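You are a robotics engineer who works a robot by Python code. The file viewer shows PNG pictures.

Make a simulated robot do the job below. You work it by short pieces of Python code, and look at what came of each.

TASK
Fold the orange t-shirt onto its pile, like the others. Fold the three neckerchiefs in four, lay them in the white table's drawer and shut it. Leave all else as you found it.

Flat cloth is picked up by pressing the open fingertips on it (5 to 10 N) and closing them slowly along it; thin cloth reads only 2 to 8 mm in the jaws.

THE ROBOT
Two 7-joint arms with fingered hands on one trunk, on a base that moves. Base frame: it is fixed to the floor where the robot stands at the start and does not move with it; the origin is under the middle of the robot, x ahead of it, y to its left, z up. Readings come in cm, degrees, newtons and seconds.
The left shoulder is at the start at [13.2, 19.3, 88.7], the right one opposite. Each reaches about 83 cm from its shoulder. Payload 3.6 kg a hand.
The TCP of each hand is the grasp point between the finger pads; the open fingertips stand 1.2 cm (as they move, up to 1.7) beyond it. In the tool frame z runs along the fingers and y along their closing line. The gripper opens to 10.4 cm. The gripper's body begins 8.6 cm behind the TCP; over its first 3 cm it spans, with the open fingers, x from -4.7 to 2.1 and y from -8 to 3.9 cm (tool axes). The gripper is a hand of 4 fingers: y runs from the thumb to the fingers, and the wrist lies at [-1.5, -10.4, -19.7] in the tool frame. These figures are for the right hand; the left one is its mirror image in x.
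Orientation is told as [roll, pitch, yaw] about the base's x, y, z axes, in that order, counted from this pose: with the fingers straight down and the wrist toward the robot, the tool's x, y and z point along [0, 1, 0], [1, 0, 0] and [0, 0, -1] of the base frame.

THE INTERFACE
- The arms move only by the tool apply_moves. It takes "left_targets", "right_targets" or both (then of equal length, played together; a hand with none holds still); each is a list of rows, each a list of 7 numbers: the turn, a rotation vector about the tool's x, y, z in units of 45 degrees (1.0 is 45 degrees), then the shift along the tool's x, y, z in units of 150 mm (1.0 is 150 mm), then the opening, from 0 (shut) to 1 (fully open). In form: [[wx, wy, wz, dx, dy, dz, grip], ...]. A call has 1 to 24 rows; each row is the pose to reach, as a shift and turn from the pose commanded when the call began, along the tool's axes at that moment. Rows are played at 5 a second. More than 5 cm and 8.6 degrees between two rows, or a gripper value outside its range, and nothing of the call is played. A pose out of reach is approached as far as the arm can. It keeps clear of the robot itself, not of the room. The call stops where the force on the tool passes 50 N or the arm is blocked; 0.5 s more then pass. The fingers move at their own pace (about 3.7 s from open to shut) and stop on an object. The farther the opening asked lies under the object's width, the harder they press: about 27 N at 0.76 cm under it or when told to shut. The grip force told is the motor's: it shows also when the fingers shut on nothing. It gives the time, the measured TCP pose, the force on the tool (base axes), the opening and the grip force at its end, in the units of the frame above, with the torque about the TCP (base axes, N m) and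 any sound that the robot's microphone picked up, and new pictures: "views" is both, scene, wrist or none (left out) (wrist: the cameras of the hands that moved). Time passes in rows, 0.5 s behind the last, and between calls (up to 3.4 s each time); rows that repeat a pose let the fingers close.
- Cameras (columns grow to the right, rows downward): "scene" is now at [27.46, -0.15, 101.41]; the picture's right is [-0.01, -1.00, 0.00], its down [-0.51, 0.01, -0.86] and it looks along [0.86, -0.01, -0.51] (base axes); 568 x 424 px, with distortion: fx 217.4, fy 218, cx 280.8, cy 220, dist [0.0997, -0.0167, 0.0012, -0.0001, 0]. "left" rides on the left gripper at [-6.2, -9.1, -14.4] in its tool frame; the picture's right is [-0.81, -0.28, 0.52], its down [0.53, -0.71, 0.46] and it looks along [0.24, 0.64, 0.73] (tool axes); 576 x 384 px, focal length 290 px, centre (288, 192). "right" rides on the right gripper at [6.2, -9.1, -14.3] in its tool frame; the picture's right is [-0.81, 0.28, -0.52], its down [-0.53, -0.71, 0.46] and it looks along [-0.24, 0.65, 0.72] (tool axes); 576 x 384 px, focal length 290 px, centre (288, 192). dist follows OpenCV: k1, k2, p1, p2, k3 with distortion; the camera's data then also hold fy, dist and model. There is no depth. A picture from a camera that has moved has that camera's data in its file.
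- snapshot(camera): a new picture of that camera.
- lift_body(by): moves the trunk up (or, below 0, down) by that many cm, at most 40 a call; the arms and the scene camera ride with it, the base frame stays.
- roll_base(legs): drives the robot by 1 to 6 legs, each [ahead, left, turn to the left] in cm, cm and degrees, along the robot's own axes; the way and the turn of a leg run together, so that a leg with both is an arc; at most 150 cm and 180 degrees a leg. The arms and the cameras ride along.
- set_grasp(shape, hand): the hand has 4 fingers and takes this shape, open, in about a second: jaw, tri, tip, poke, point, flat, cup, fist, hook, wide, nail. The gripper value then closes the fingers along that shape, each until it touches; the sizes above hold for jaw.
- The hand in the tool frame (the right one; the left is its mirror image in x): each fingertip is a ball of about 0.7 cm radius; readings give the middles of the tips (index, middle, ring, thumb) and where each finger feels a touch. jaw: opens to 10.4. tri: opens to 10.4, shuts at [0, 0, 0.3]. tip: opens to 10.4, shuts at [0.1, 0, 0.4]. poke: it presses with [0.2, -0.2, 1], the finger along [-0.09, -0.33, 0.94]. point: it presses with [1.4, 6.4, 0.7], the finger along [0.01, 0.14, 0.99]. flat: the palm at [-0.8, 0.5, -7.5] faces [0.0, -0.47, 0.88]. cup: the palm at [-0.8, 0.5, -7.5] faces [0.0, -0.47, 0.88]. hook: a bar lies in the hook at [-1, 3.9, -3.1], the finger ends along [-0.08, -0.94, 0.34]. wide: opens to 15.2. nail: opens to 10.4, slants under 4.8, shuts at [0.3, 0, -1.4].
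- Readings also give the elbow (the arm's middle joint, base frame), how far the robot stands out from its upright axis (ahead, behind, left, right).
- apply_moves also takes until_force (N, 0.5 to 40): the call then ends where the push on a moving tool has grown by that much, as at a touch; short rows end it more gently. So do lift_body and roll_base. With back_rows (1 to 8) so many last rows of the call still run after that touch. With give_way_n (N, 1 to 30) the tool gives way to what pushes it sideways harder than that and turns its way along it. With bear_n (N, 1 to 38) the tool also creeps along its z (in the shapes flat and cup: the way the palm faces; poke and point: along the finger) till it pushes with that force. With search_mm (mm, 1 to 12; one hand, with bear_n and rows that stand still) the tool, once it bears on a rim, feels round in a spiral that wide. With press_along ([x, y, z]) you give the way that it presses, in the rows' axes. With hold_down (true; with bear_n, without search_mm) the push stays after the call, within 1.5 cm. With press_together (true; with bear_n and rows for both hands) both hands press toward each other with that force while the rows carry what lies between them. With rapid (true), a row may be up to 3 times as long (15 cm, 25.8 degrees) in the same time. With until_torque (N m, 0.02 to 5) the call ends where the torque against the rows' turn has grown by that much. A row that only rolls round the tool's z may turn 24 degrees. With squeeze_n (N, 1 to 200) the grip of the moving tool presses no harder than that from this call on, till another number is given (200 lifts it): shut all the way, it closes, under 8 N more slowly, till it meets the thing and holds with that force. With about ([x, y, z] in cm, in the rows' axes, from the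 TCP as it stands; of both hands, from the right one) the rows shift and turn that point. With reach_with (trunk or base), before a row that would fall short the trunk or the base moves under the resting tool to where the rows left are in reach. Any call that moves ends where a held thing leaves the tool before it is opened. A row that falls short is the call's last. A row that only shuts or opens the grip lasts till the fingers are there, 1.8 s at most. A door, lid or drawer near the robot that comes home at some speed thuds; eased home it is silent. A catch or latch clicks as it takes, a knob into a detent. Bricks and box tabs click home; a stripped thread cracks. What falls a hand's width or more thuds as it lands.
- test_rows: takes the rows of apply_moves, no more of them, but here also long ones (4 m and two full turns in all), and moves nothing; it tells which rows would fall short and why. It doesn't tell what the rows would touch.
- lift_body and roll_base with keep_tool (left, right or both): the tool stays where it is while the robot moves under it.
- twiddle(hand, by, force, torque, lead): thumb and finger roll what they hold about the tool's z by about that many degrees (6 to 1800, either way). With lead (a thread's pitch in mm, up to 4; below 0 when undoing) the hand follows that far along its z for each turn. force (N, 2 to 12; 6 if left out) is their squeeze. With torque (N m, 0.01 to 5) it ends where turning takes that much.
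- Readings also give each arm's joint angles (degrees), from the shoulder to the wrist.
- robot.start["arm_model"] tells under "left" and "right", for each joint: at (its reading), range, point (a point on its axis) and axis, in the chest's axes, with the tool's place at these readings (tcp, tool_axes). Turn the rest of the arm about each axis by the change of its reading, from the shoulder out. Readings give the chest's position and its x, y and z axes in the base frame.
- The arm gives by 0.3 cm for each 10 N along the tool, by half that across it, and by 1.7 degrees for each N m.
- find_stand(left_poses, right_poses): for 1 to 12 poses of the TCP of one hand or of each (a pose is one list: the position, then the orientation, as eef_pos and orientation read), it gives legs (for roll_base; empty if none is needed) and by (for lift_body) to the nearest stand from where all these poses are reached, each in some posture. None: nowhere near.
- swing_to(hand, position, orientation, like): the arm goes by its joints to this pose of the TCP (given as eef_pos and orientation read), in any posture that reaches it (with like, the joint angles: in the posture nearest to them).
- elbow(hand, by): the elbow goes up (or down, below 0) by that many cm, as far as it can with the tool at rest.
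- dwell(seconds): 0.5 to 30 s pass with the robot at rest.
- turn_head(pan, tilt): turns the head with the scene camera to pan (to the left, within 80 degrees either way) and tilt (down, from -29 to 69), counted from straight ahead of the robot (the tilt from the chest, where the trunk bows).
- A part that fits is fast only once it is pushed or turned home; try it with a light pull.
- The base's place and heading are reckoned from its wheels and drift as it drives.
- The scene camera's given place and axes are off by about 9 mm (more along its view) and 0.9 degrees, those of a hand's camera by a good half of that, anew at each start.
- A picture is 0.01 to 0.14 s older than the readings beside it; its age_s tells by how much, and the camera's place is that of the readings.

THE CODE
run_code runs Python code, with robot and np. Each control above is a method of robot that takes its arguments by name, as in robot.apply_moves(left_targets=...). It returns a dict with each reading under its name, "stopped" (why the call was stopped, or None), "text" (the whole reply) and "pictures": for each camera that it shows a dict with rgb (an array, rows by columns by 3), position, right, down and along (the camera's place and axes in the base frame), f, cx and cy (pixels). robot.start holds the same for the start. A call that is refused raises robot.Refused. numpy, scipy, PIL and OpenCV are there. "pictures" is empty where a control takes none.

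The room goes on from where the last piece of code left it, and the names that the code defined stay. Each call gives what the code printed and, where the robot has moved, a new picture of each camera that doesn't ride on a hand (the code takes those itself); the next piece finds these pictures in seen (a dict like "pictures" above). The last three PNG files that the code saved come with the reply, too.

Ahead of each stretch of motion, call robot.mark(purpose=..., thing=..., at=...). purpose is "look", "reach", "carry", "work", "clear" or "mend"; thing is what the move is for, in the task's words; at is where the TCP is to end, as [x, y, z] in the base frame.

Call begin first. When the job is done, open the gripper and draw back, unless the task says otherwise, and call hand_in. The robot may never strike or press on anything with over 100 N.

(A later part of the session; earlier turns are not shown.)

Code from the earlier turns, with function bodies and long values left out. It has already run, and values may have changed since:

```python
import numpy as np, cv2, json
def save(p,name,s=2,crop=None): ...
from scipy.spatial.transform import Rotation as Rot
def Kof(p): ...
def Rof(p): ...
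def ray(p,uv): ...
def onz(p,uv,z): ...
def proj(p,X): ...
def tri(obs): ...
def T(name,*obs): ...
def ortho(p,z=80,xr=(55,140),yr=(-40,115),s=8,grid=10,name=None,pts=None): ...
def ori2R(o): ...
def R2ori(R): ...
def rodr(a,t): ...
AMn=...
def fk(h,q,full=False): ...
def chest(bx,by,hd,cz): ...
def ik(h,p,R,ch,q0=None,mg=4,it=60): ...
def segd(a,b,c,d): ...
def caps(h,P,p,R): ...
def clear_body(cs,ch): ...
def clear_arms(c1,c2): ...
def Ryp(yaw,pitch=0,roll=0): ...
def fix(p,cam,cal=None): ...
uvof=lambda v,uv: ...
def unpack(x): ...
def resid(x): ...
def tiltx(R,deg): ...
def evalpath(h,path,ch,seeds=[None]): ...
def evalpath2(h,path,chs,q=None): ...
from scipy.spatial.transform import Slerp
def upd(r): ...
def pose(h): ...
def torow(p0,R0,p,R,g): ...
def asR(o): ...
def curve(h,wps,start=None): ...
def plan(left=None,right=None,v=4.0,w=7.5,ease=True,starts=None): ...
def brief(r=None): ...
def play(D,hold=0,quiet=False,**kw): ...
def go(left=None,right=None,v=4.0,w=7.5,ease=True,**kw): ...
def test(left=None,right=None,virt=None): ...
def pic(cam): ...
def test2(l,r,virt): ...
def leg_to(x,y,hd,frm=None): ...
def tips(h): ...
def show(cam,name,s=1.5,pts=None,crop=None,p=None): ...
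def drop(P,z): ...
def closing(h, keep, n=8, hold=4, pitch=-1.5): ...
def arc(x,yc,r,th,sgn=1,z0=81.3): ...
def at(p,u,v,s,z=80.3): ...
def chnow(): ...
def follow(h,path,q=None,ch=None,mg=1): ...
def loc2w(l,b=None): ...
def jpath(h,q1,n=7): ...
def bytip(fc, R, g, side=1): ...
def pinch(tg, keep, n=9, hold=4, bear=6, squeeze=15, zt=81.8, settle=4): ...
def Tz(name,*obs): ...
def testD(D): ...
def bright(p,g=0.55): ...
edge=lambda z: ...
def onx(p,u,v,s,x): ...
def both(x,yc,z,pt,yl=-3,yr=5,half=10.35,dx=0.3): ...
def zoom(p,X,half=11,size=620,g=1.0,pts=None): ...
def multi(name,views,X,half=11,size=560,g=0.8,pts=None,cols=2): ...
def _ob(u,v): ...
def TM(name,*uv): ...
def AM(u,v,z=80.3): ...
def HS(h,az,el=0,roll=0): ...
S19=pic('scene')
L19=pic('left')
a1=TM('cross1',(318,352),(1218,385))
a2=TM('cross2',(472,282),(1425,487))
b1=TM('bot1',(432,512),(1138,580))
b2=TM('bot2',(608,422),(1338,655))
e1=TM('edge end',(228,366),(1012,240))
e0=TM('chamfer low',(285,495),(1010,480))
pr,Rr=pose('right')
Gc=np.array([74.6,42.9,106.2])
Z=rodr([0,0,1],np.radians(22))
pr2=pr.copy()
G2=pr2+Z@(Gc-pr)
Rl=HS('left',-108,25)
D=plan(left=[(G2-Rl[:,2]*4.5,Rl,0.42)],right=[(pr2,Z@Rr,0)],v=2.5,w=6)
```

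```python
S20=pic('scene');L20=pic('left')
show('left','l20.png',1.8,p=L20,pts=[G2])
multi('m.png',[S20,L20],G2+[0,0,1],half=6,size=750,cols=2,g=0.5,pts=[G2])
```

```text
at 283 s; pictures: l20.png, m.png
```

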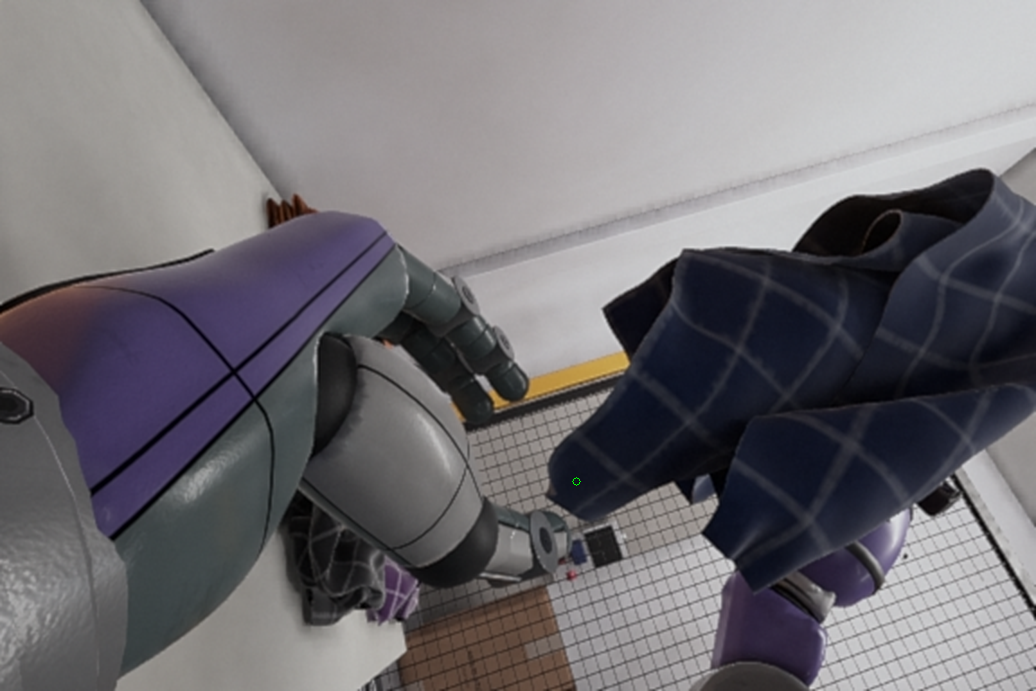

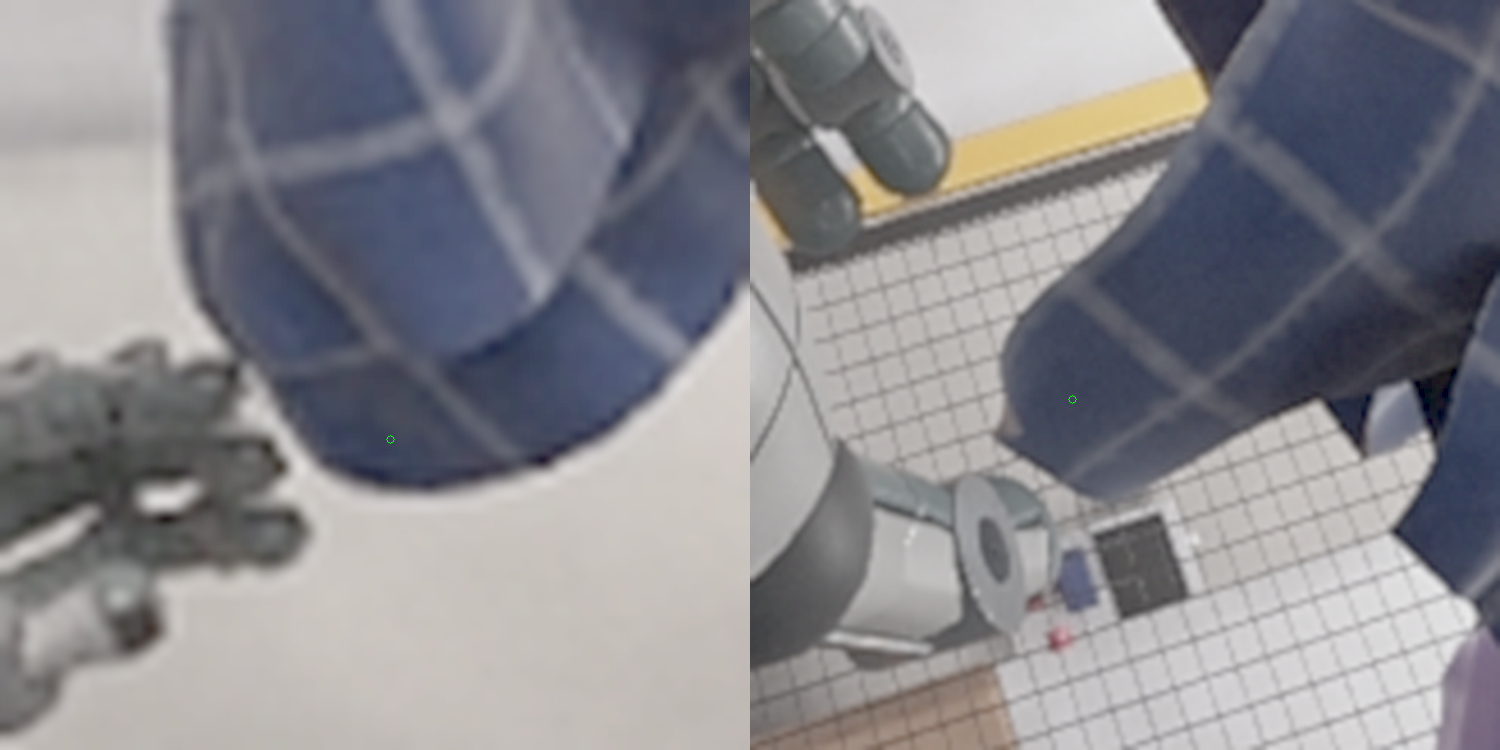

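```python
def airpinch(h,G,R,g0=0.42,n=7,hold=4,v=1.8,pre=None):
    W=([(pre,R,g0)] if pre is not None else [])+[(G,R,g0)]
    D=plan(**{h:W},v=v)
    D[h]+=[(np.array(G,float),R,g0*max(0,1-(i+1)/n)) for i in range(n+hold)]
    r=play(D,squeeze_n=15);print(r[h+'_fingertips']);return r
r=airpinch('left',G2+[0,0,0.3],Rl)
S21=pic('scene');L21=pic('left')
show('left','l21.png',1.8,p=L21)
multi('m.png',[S21,L21],G2+[0,0,1],half=6,size=750,cols=2,g=0.5)
```

```text
!! ended early; err 0.0876010086237052
t 288.3 stop: stopped in row 10 (left hand): the held thing left the tool; the commanded pose is now the measured one base [17.41, 47.21, 1.7] chest [22.81, 47.36, 118.43]
  l [73.21, 42.47, 106.53] [-115.0, 0.2, -18.1] F [1.3, -2.1, 2.1] w 0.99 12.1 q [82.0, 30.9, -73.0, 81.5, 21.9, 34.3, 147.1]
  r [74.99, 38.98, 136.07] [-0.2, -60.4, 82.1] F [-0.3, -1.3, -0.6] w 0.78 15.2 q [106.2, 15.5, 1.6, 67.3, 99.8, -85.9, -33.8]
   > left_mean force: [1.33, -2.11, 2.06]
   > right_mean force: [-0.55, -1.17, -0.67]
   > left joints allow a turn about the tool's z of: [70.0, -30.0]
   > stopped in row 10 (left hand): the held thing left the tool; the commanded pose is now the measured one
[[-0.62, 1.11, 0.31], [1.07, 1.06, 0.27], [2.7, 1.02, 0.02], [-0.05, -0.72, 0.29]]
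at 289 s; pictures: scene, l21.png, m.png
```

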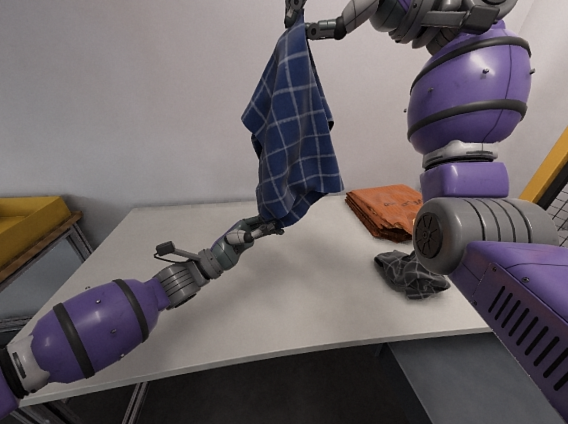

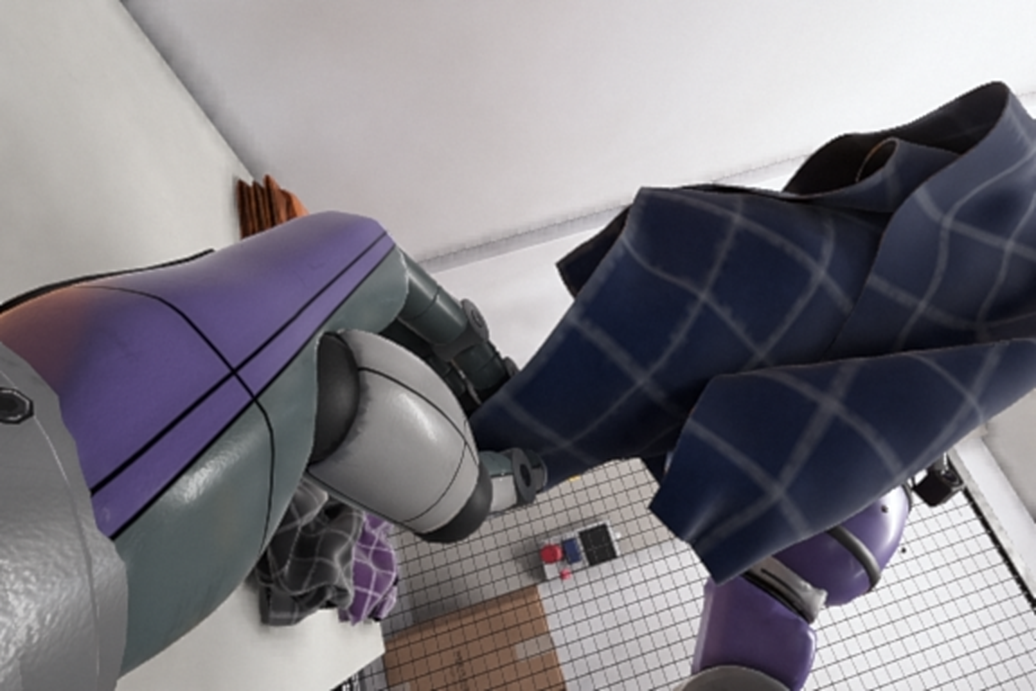

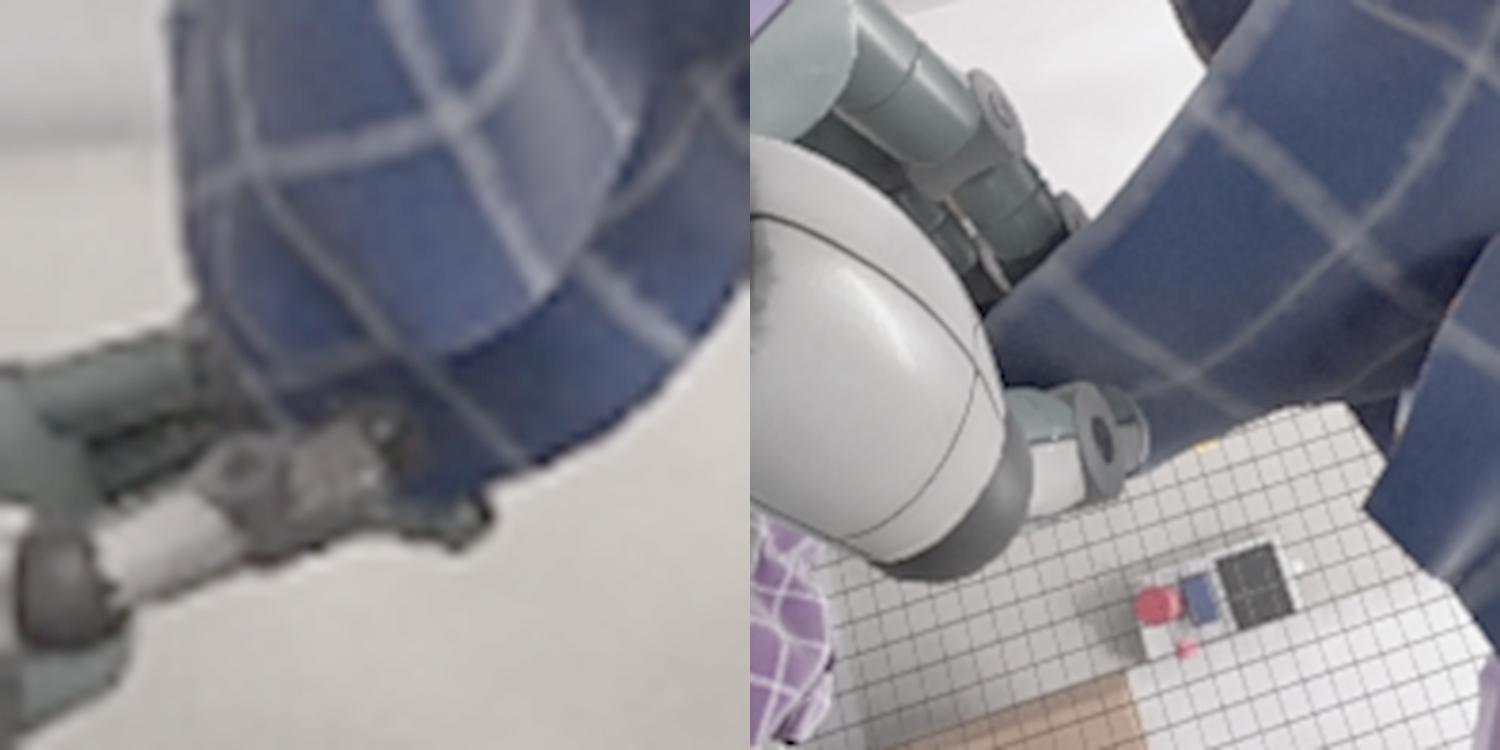

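```python
p,R=pose('left')
r=play({'left':[(p,R,0)]*3},squeeze_n=15);print(r['left_fingertips'])
Rlh=Ryp(-10,-35)
Wl=[([73,47,111],HS('left',-85,-5),0),([74,53,120],HS('left',-45,-35,-35),0),([75,54,128],Rlh,0)]
Wr=[([75,35,132],Ryp(72,-58),0),([75,33,123],HS('right',65,-30,55),0),([75,34,112],HS('right',70,-20,25),0)]
print([R2ori(w[1]).round() for w in Wl+Wr])
follow('left',Wl);follow('right',Wr)
L22=pic('left');show('left','l22.png',1.8,p=L22)
```

```text
t 291.2 stop: None base [17.41, 47.21, 1.7] chest [22.81, 47.36, 118.43]
  l [73.22, 42.47, 106.53] [-115.0, 0.2, -18.1] F [1.3, -2.0, 2.1] w 0.0 14.8 q [82.0, 30.9, -73.0, 81.4, 21.9, 34.3, 147.1]
  r [74.99, 38.98, 136.07] [-0.2, -60.4, 82.1] F [-0.5, -1.0, -0.7] w 0.78 15.3 q [106.2, 15.5, 1.6, 67.3, 99.8, -85.9, -33.8]
   > left_mean force: [1.33, -2.11, 2.06]
   > right_mean force: [-0.53, -1.19, -0.7]
   > left joints allow a turn about the tool's z of: [70.0, -30.0]
[[-0.62, 0.71, 0.37], [1.19, 0.35, 0.34], [2.69, 0.05, -0.01], [0.01, -0.33, 0.35]]
[array([-85.,   0.,   5.]), array([-49.,  28.,  67.]), array([  0., -35., -10.]), array([  0., -58.,  72.]), array([ 45.,  45., -61.]), array([ 68.,  23., -29.])]
l [ 73  47 111] [ 94.  50. -73. 115.  22. -15. 141.] e0.0 elb [ 44.  89. 109.]
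l [ 74  53 120] [ 129.   32.  -69.  109.   66. -101.  163.] e0.0 elb [ 51.  82. 124.]
l [ 75  54 128] [145.  40. -82. 112.  54. -72.  68.] e0.0 elb [ 46.  85. 130.]
r [ 75  35 132] [ 97.  21.   4.  81.  96. -83. -29.] e0.0 elb [ 53.  17. 110.]
r [ 75  33 123] [ 108.   36.  -29.   98.   70. -114.  137.] e0.0 elb [ 52.  12. 116.]
r [ 75  34 112] [ 71.  49. -20. 119.  59. -72. 112.] e0.0 elb [ 42.   6. 104.]
at 291 s; pictures: scene, l22.png
```

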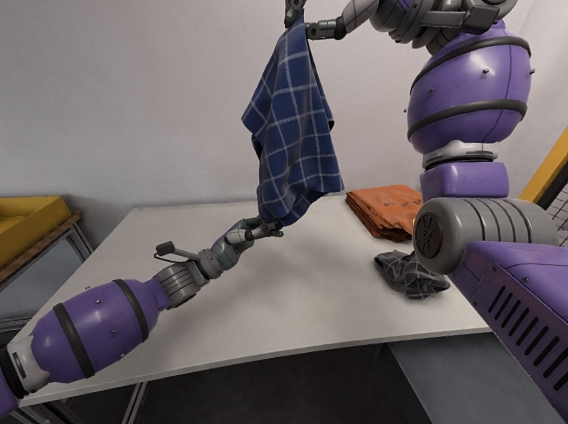

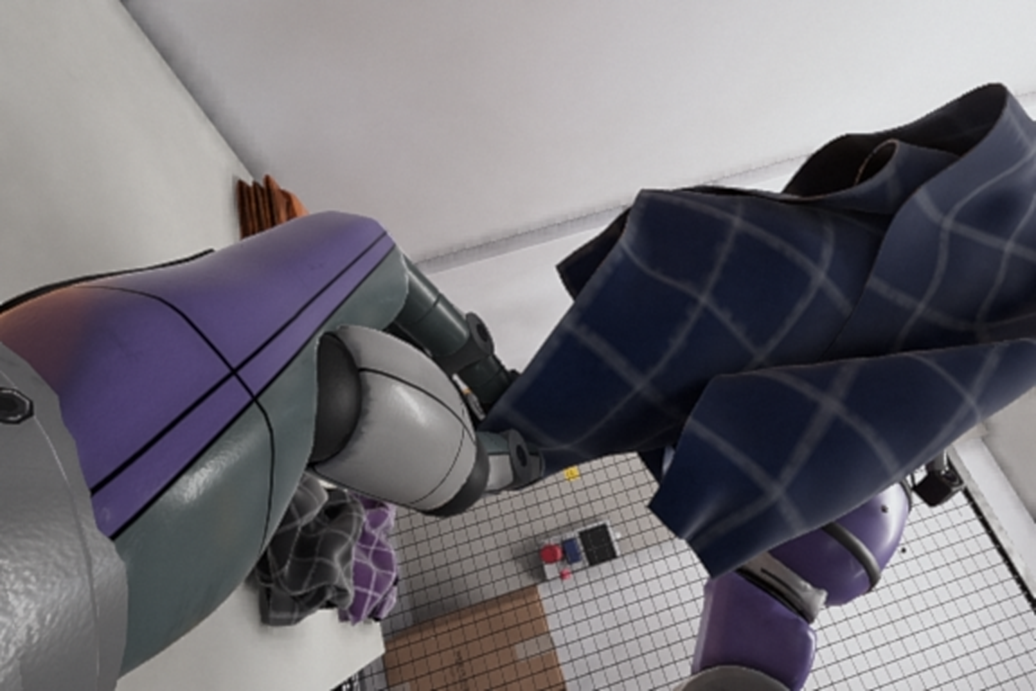

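```python
robot.mark(purpose='work',thing='blue neckerchief (hang it from a corner)',at=[75,52,128])
def mid(Ra,Rb,t): return Slerp([0,1],Rot.from_matrix(np.array([Ra,Rb])))(t).as_matrix()
Rl0=pose('left')[1];Rr0=pose('right')[1];Rlh=Ryp(-20,-45);Rrh=HS('right',70,-20)
Wl=[([73,50,111],mid(Rl0,Rlh,.35),0),([74,54,120],mid(Rl0,Rlh,.7),0),([75,52,128],Rlh,0)]
Wr=[([75,33,131],mid(Rr0,Rrh,.3),0),([74,31,121],mid(Rr0,Rrh,.65),0),([73,32,111],Rrh,0)]
follow('left',Wl);follow('right',Wr)
D=plan(left=Wl,right=Wr,v=3.5,w=8)
if testD(D):
    play(D)
    show('left','l22.png',1.8);show('scene','s22.png',2)
```

```text
l [ 73  50 111] [104.  54. -84. 104.   8.  10. 144.] e0.0 elb [ 44.  91. 113.]
l [ 74  54 120] [ 165.   51. -132.  117.    9.  -12.  141.] e0.0 elb [ 39.  90. 132.]
l [ 75  52 128] [ 169.   41. -117.  117.   41.  -43.   92.] e0.0 elb [ 41.  85. 136.]
r [ 75  33 131] [ 89.  24.   6.  87.  94. -76.  -4.] e0.0 elb [ 52.  16. 107.]
r [ 74  31 121] [ 66.  29.  10. 110.  77. -68.  33.] e0.0 elb [45. 13. 98.]
r [ 73  32 111] [ 52.  27.   8. 124.  54. -74.  70.] e0.0 elb [39. 14. 93.]
['every row is in reach']
t 295.3 stop: None base [17.41, 47.21, 1.7] chest [22.79, 47.36, 118.51]
  l [75.0, 52.0, 128.01] [-0.2, -45.1, -19.6] F [-1.1, -1.6, 1.5] w 0.0 14.6 q [169.6, 40.1, -118.4, 117.5, 40.6, -42.9, 93.7]
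  r [72.99, 31.97, 111.05] [69.8, 0.0, -20.1] F [0.0, -1.9, -0.8] w 0.77 14.6 q [52.1, 23.9, 9.5, 124.3, 52.7, -76.4, 68.1]
   > left joints allow a turn about the tool's z of: [20.0, -130.0]
   > right joints allow a turn about the tool's z of: [110.0, -220.0]
at 296 s; pictures: scene, l22.png, s22.png
```

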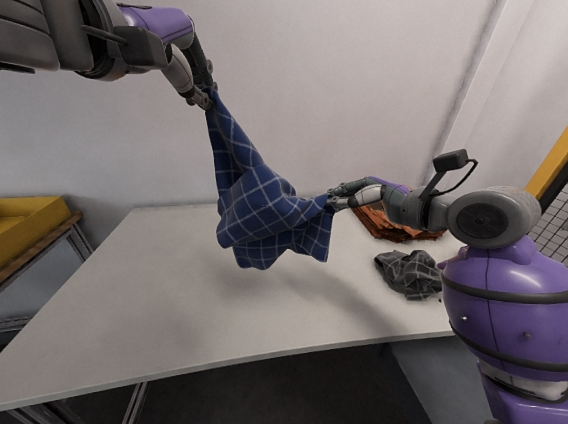

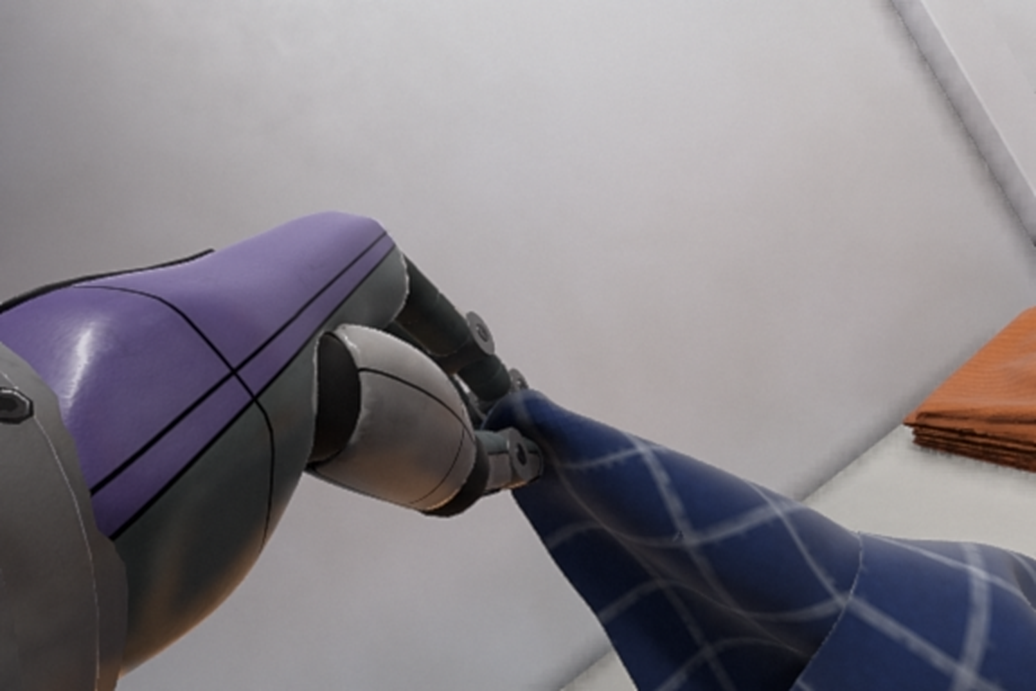

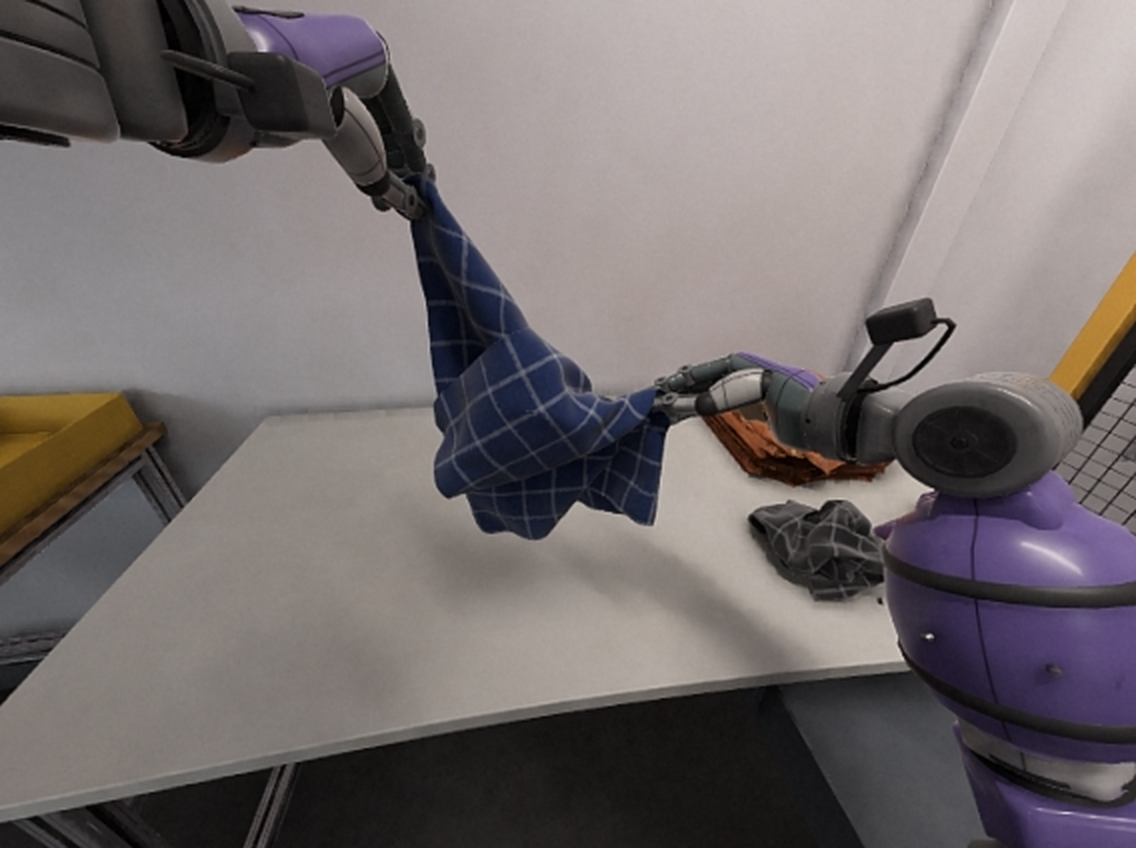

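```python
robot.mark(purpose='reach',thing='blue neckerchief (next corner)',at=[75,46,100])
p,R=pose('right')
D={'right':[(p,R,0.42)]*3}
D['right']+=plan(right=[([72,32,105],HS('right',70,-15),0.42),([71,35,98],HS('right',70,-5),0.42)],v=3,starts={'right':(p,R,0.42)})['right']
play(D,hold=2)
```

```text
Traceback (most recent call last):
  File "code128", line 4, in <module>
    D['right']+=plan(right=[([72,32,105],HS('right',70,-15),0.42),([71,35,98],HS('right',70,-5),0.42)],v=3,starts={'right':(p,R,0.42)})['right']
                ~~~~^^^^^^^^^^^^^^^^^^^^^^^^^^^^^^^^^^^^^^^^^^^^^^^^^^^^^^^^^^^^^^^^^^^^^^^^^^^^^^^^^^^^^^^^^^^^^^^^^^^^^^^^^^^^^^^^^^^
  File "code12", line 22, in plan
    C={h:curve(h,x,(starts or {}).get(h)) for h,x in W.items()}
         ~~~~~^^^^^^^^^^^^^^^^^^^^^^^^^^^
  File "code12", line 15, in curve
    p0,R0=start or pose(h);P=[p0];Rs=[R0];G=[GR[h]]
    ^^^^^
ValueError: too many values to unpack (expected 2)
at 296 s; pictures: none, as the robot has not moved
```

```python
S23=pic('scene');R23=pic('right');L23=pic('left')
show('right','r23.png',1.8,p=R23)
multi('m.png',[S23,R23,L23],[75,51,104],half=22,size=750,cols=2,g=0.55)
```

```text
at 296 s; pictures: r23.png, m.png
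```

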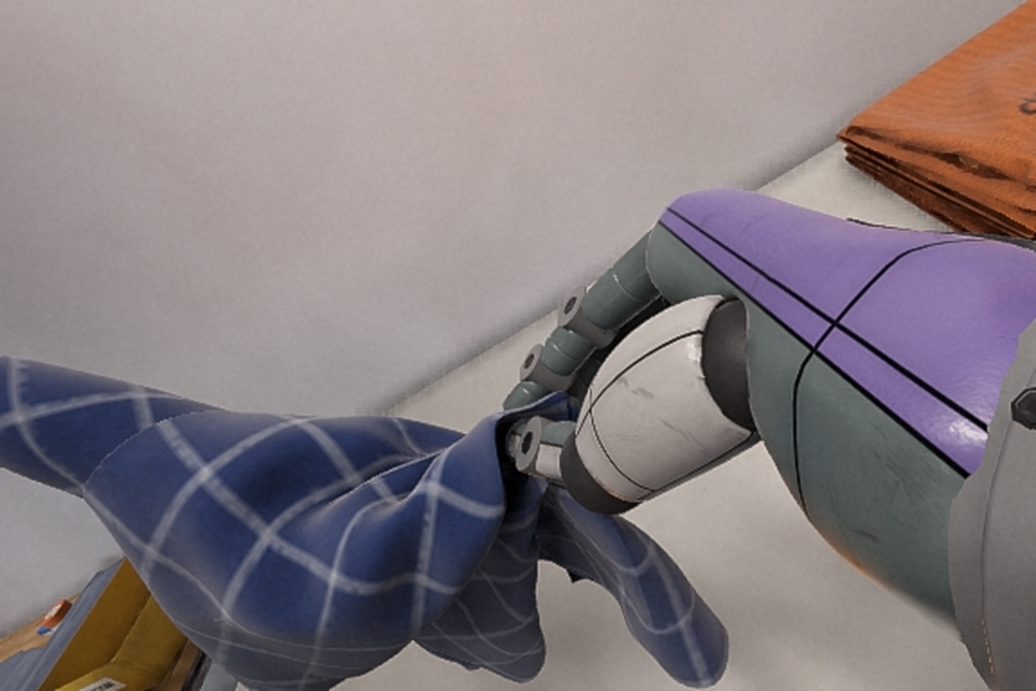

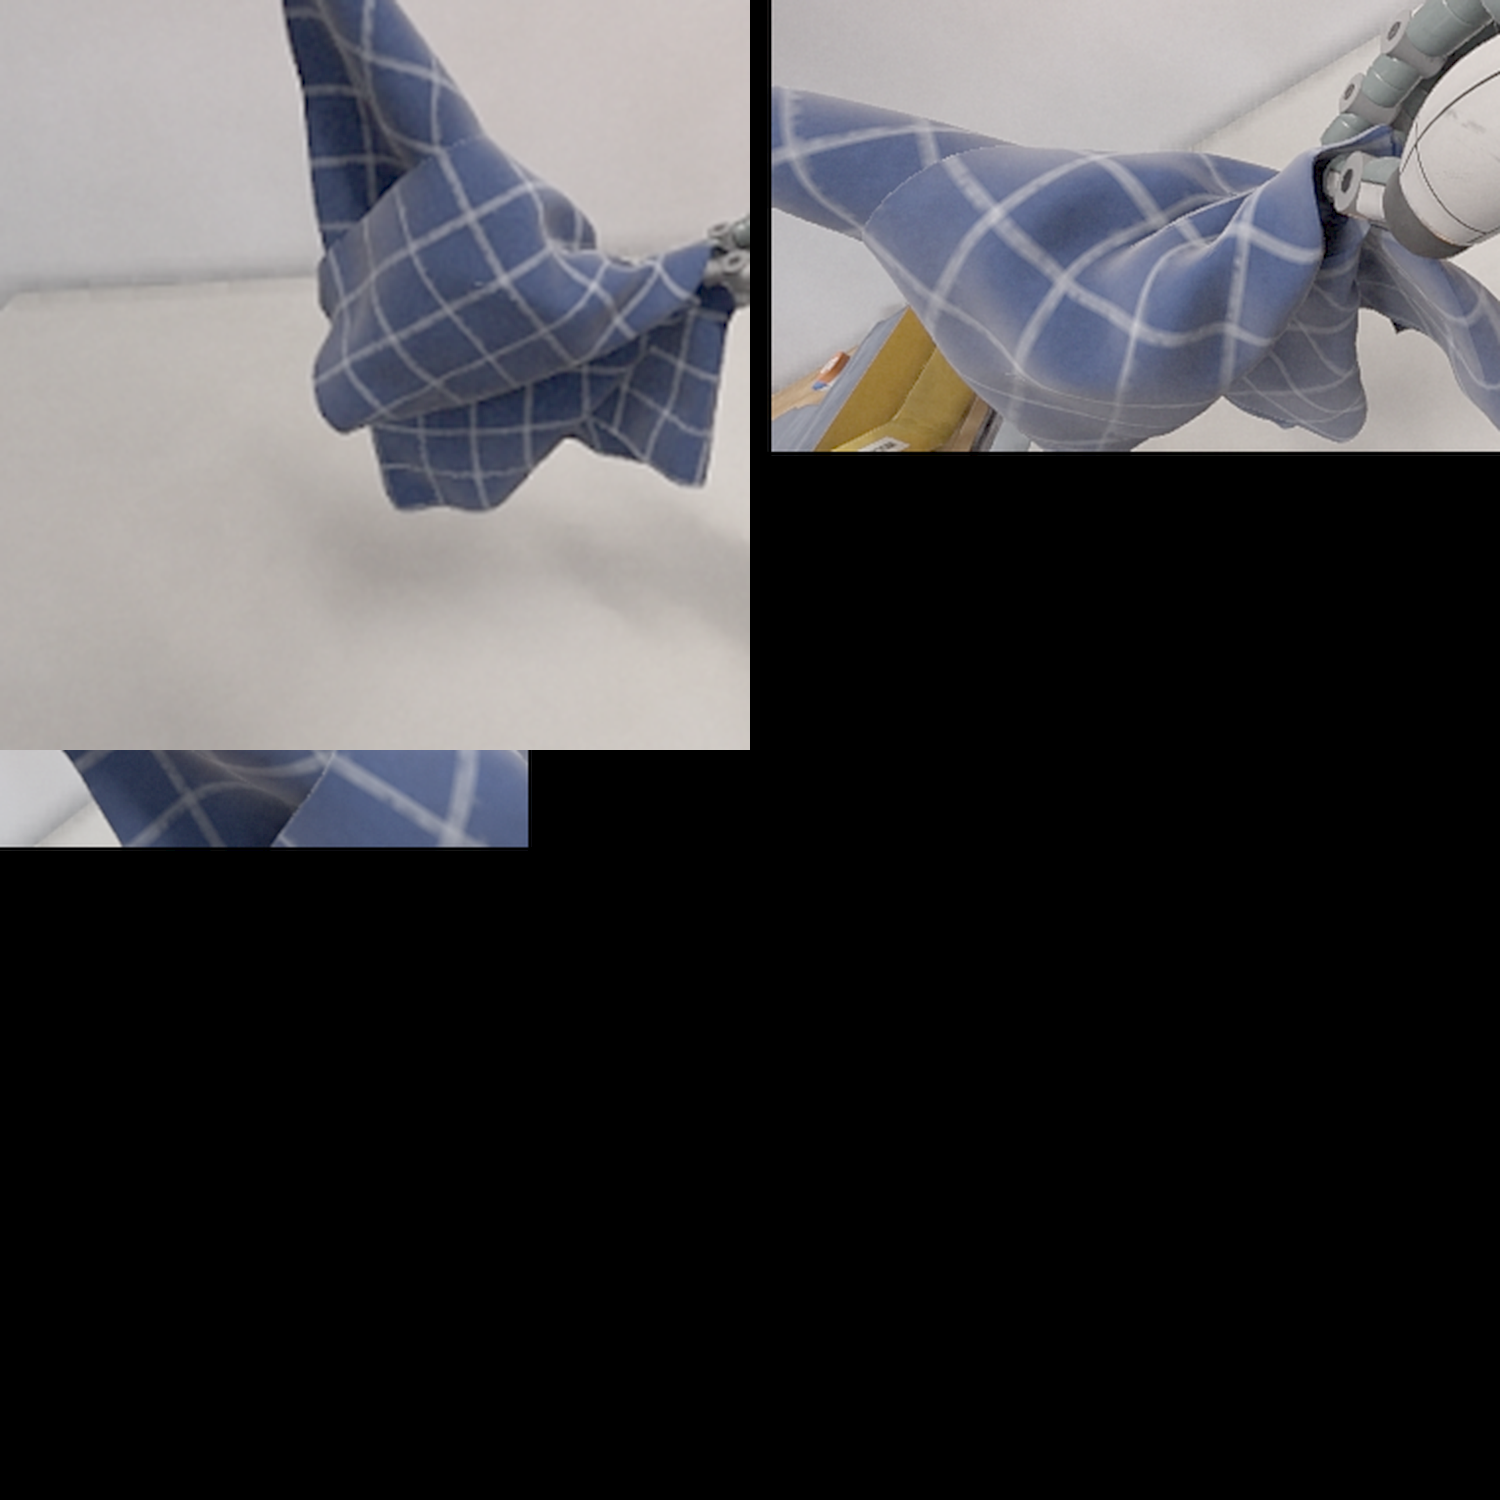

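```python
p,R=pose('right')
D={'right':[(p,R,0.42)]*3}
D['right']+=[(a,b,0.42) for a,b,_ in plan(right=[([71,29,106],HS('right',70,-15),0.42),([70,33,97],HS('right',70,-5),0.42)],v=3)['right']]
play(D,hold=2)
S23=pic('scene');show('scene','s23.png',2,p=S23)
```

```text
t 300.6 stop: None base [17.41, 47.21, 1.7] chest [22.81, 47.35, 118.39]
  l [74.99, 51.99, 128.01] [-0.3, -45.1, -19.6] F [-1.0, -1.3, 1.4] w 0.0 15.1 q [169.8, 40.1, -118.4, 117.5, 40.8, -42.8, 93.6]
  r [69.98, 32.99, 96.93] [85.2, 0.2, -20.1] F [-0.7, -2.0, -0.7] w 4.16 0.1 q [24.2, 12.8, 12.5, 117.2, 70.2, -46.5, 39.3]
   > left_mean force: [-0.96, -1.35, 1.3]
   > right_mean force: [-0.62, -1.59, -0.84]
   > right joints allow a turn about the tool's z of: [140.0, -190.0]
at 301 s; pictures: scene, s23.png
```

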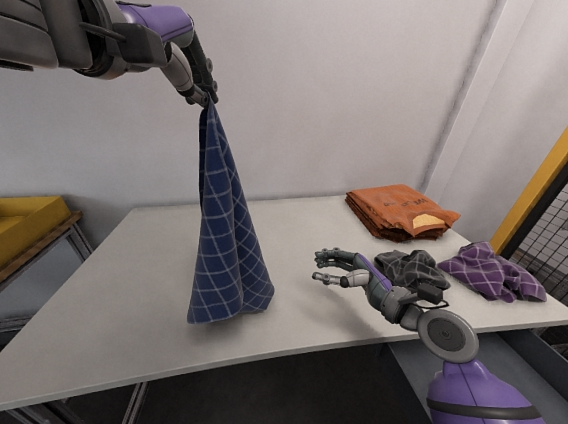

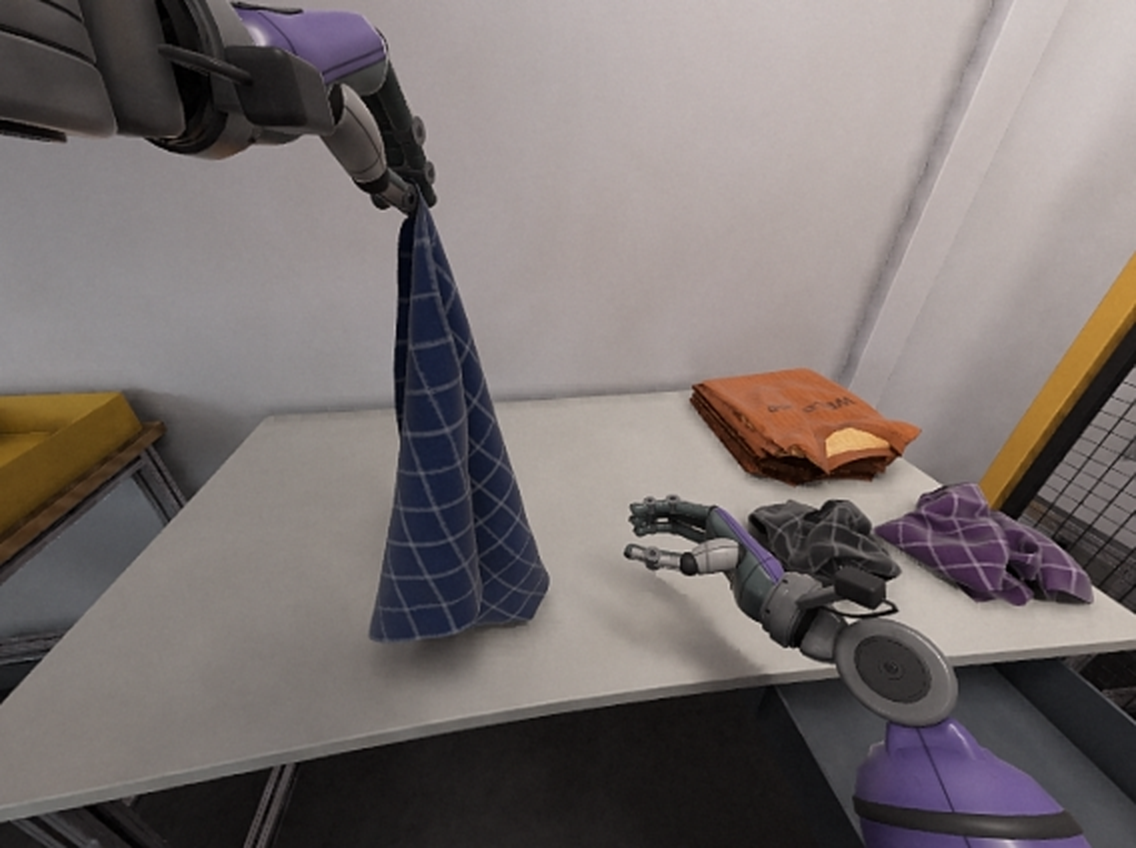

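```python
S23=pic('scene');R23=pic('right');L23=pic('left')
show('right','r23.png',1.8,p=R23);show('left','l23.png',1.8,p=L23)
multi('m.png',[S23,R23],[75,51,100],half=22,size=750,cols=2,g=0.55)
```

```text
at 304 s; pictures: r23.png, l23.png, m.png
```

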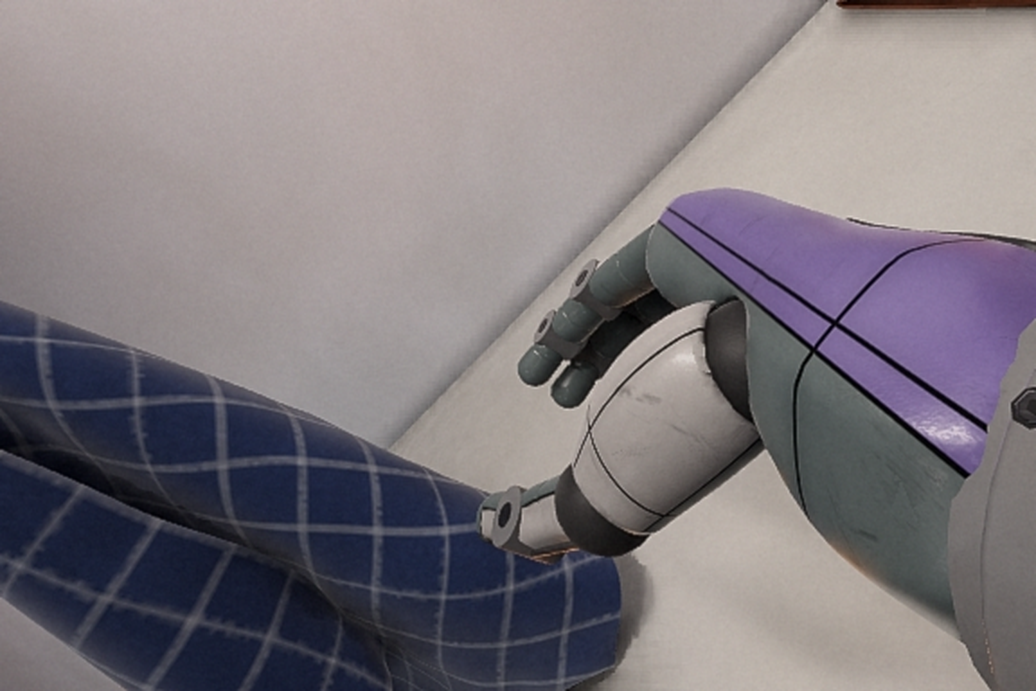

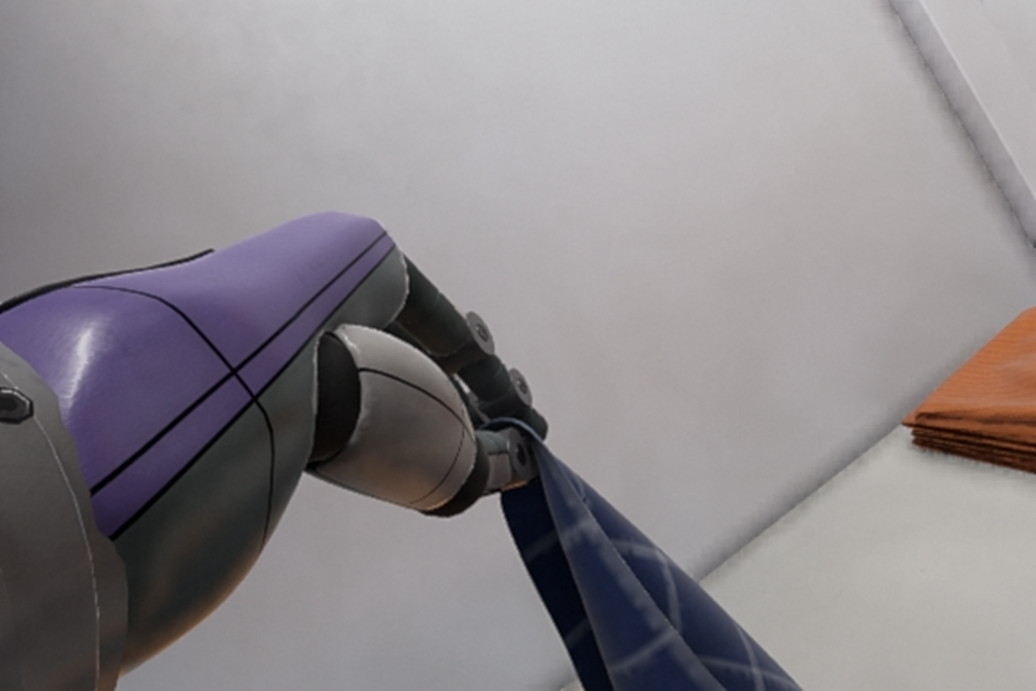

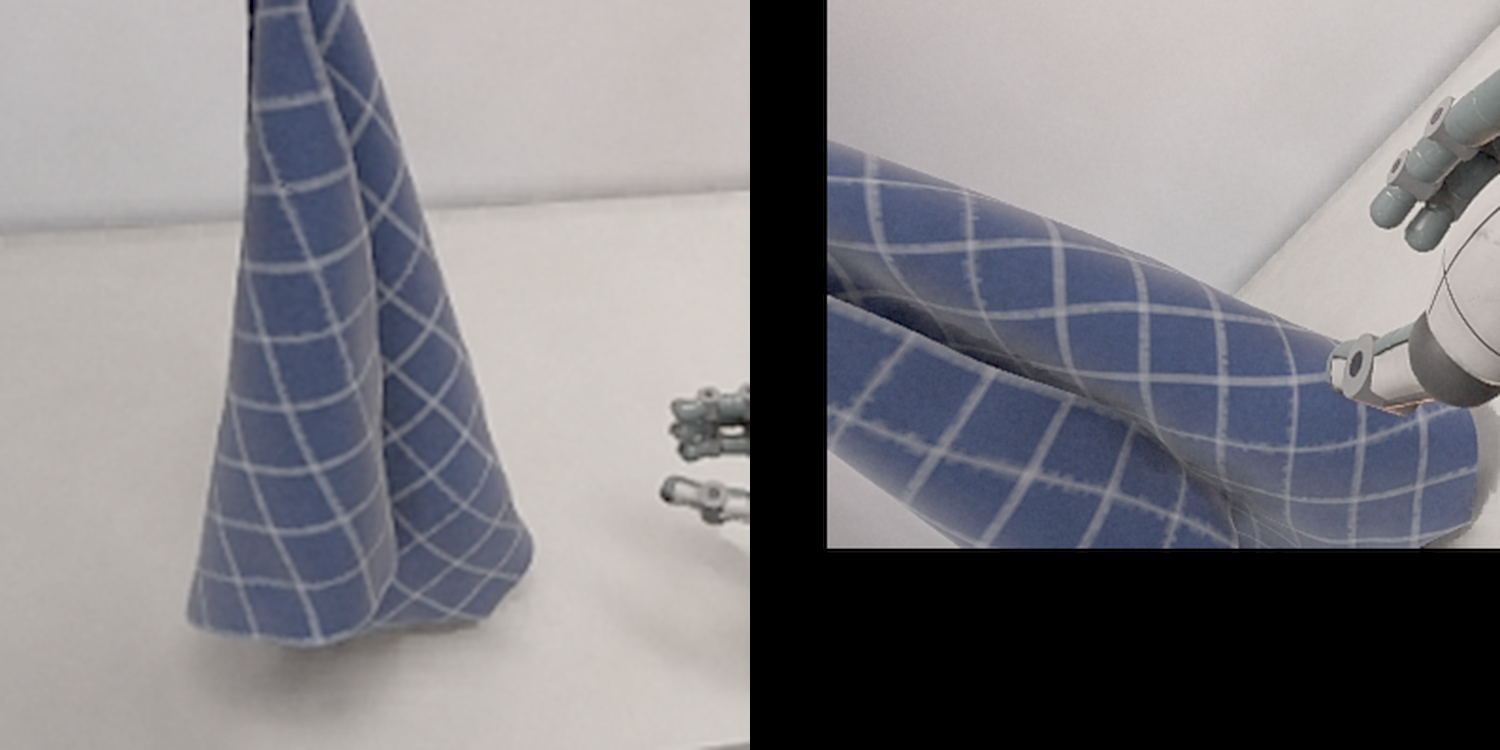

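```python
pl,Rl=pose('left')
Wl=[([75,51,139],Ryp(-10,-58),0)]
Wr=[([66,36,97],HS('right',85,5),0.42)]
follow('left',Wl);follow('right',Wr)
D=plan(left=Wl,right=Wr,v=3.5)
if testD(D): play(D,hold=2)
```

```text
l [ 75  51 139] [ 169.   35. -105.  111.   38.  -60.   92.] e0.0 elb [ 41.  83. 138.]
r [66 36 97] [ 23.  14.  11. 111.  96. -52.  24.] e0.0 elb [26. 20. 87.]
['every row is in reach']
t 307.2 stop: None base [17.41, 47.21, 1.7] chest [22.79, 47.36, 118.5]
  l [75.06, 51.06, 139.03] [0.6, -58.1, -10.7] F [-1.0, -1.5, 1.5] w 0.0 15.2 q [156.1, 36.3, -90.2, 111.4, 35.9, -65.9, 82.1]
  r [66.04, 36.01, 97.02] [94.9, -0.2, -4.8] F [-0.9, -2.4, -0.6] w 4.16 0.1 q [23.6, 12.6, 12.1, 110.7, 95.0, -54.3, 23.3]
   > left_mean force: [-1.07, -1.51, 1.6]
   > right_mean force: [-0.92, -2.41, -0.77]
   > left joints allow a turn about the tool's z of: [40.0, -120.0]
   > right joints allow a turn about the tool's z of: [190.0, -160.0]
at 307 s; pictures: scene
```

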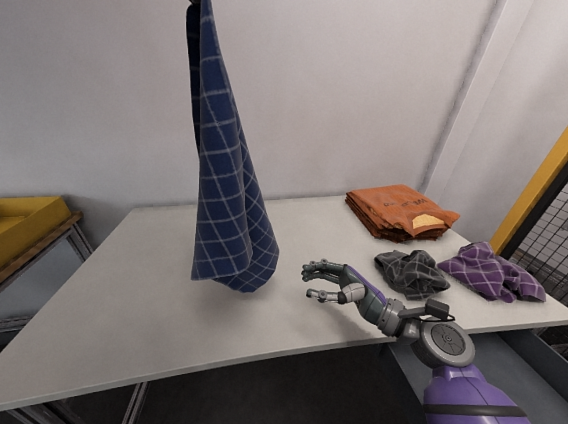

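```python
S24=pic('scene');R24=pic('right')
show('right','r24.png',1.8,p=R24)
multi('m.png',[S24,R24],[72,51,100],half=16,size=750,cols=2,g=0.5)
```

```text
at 311 s; pictures: r24.png, m.png
```

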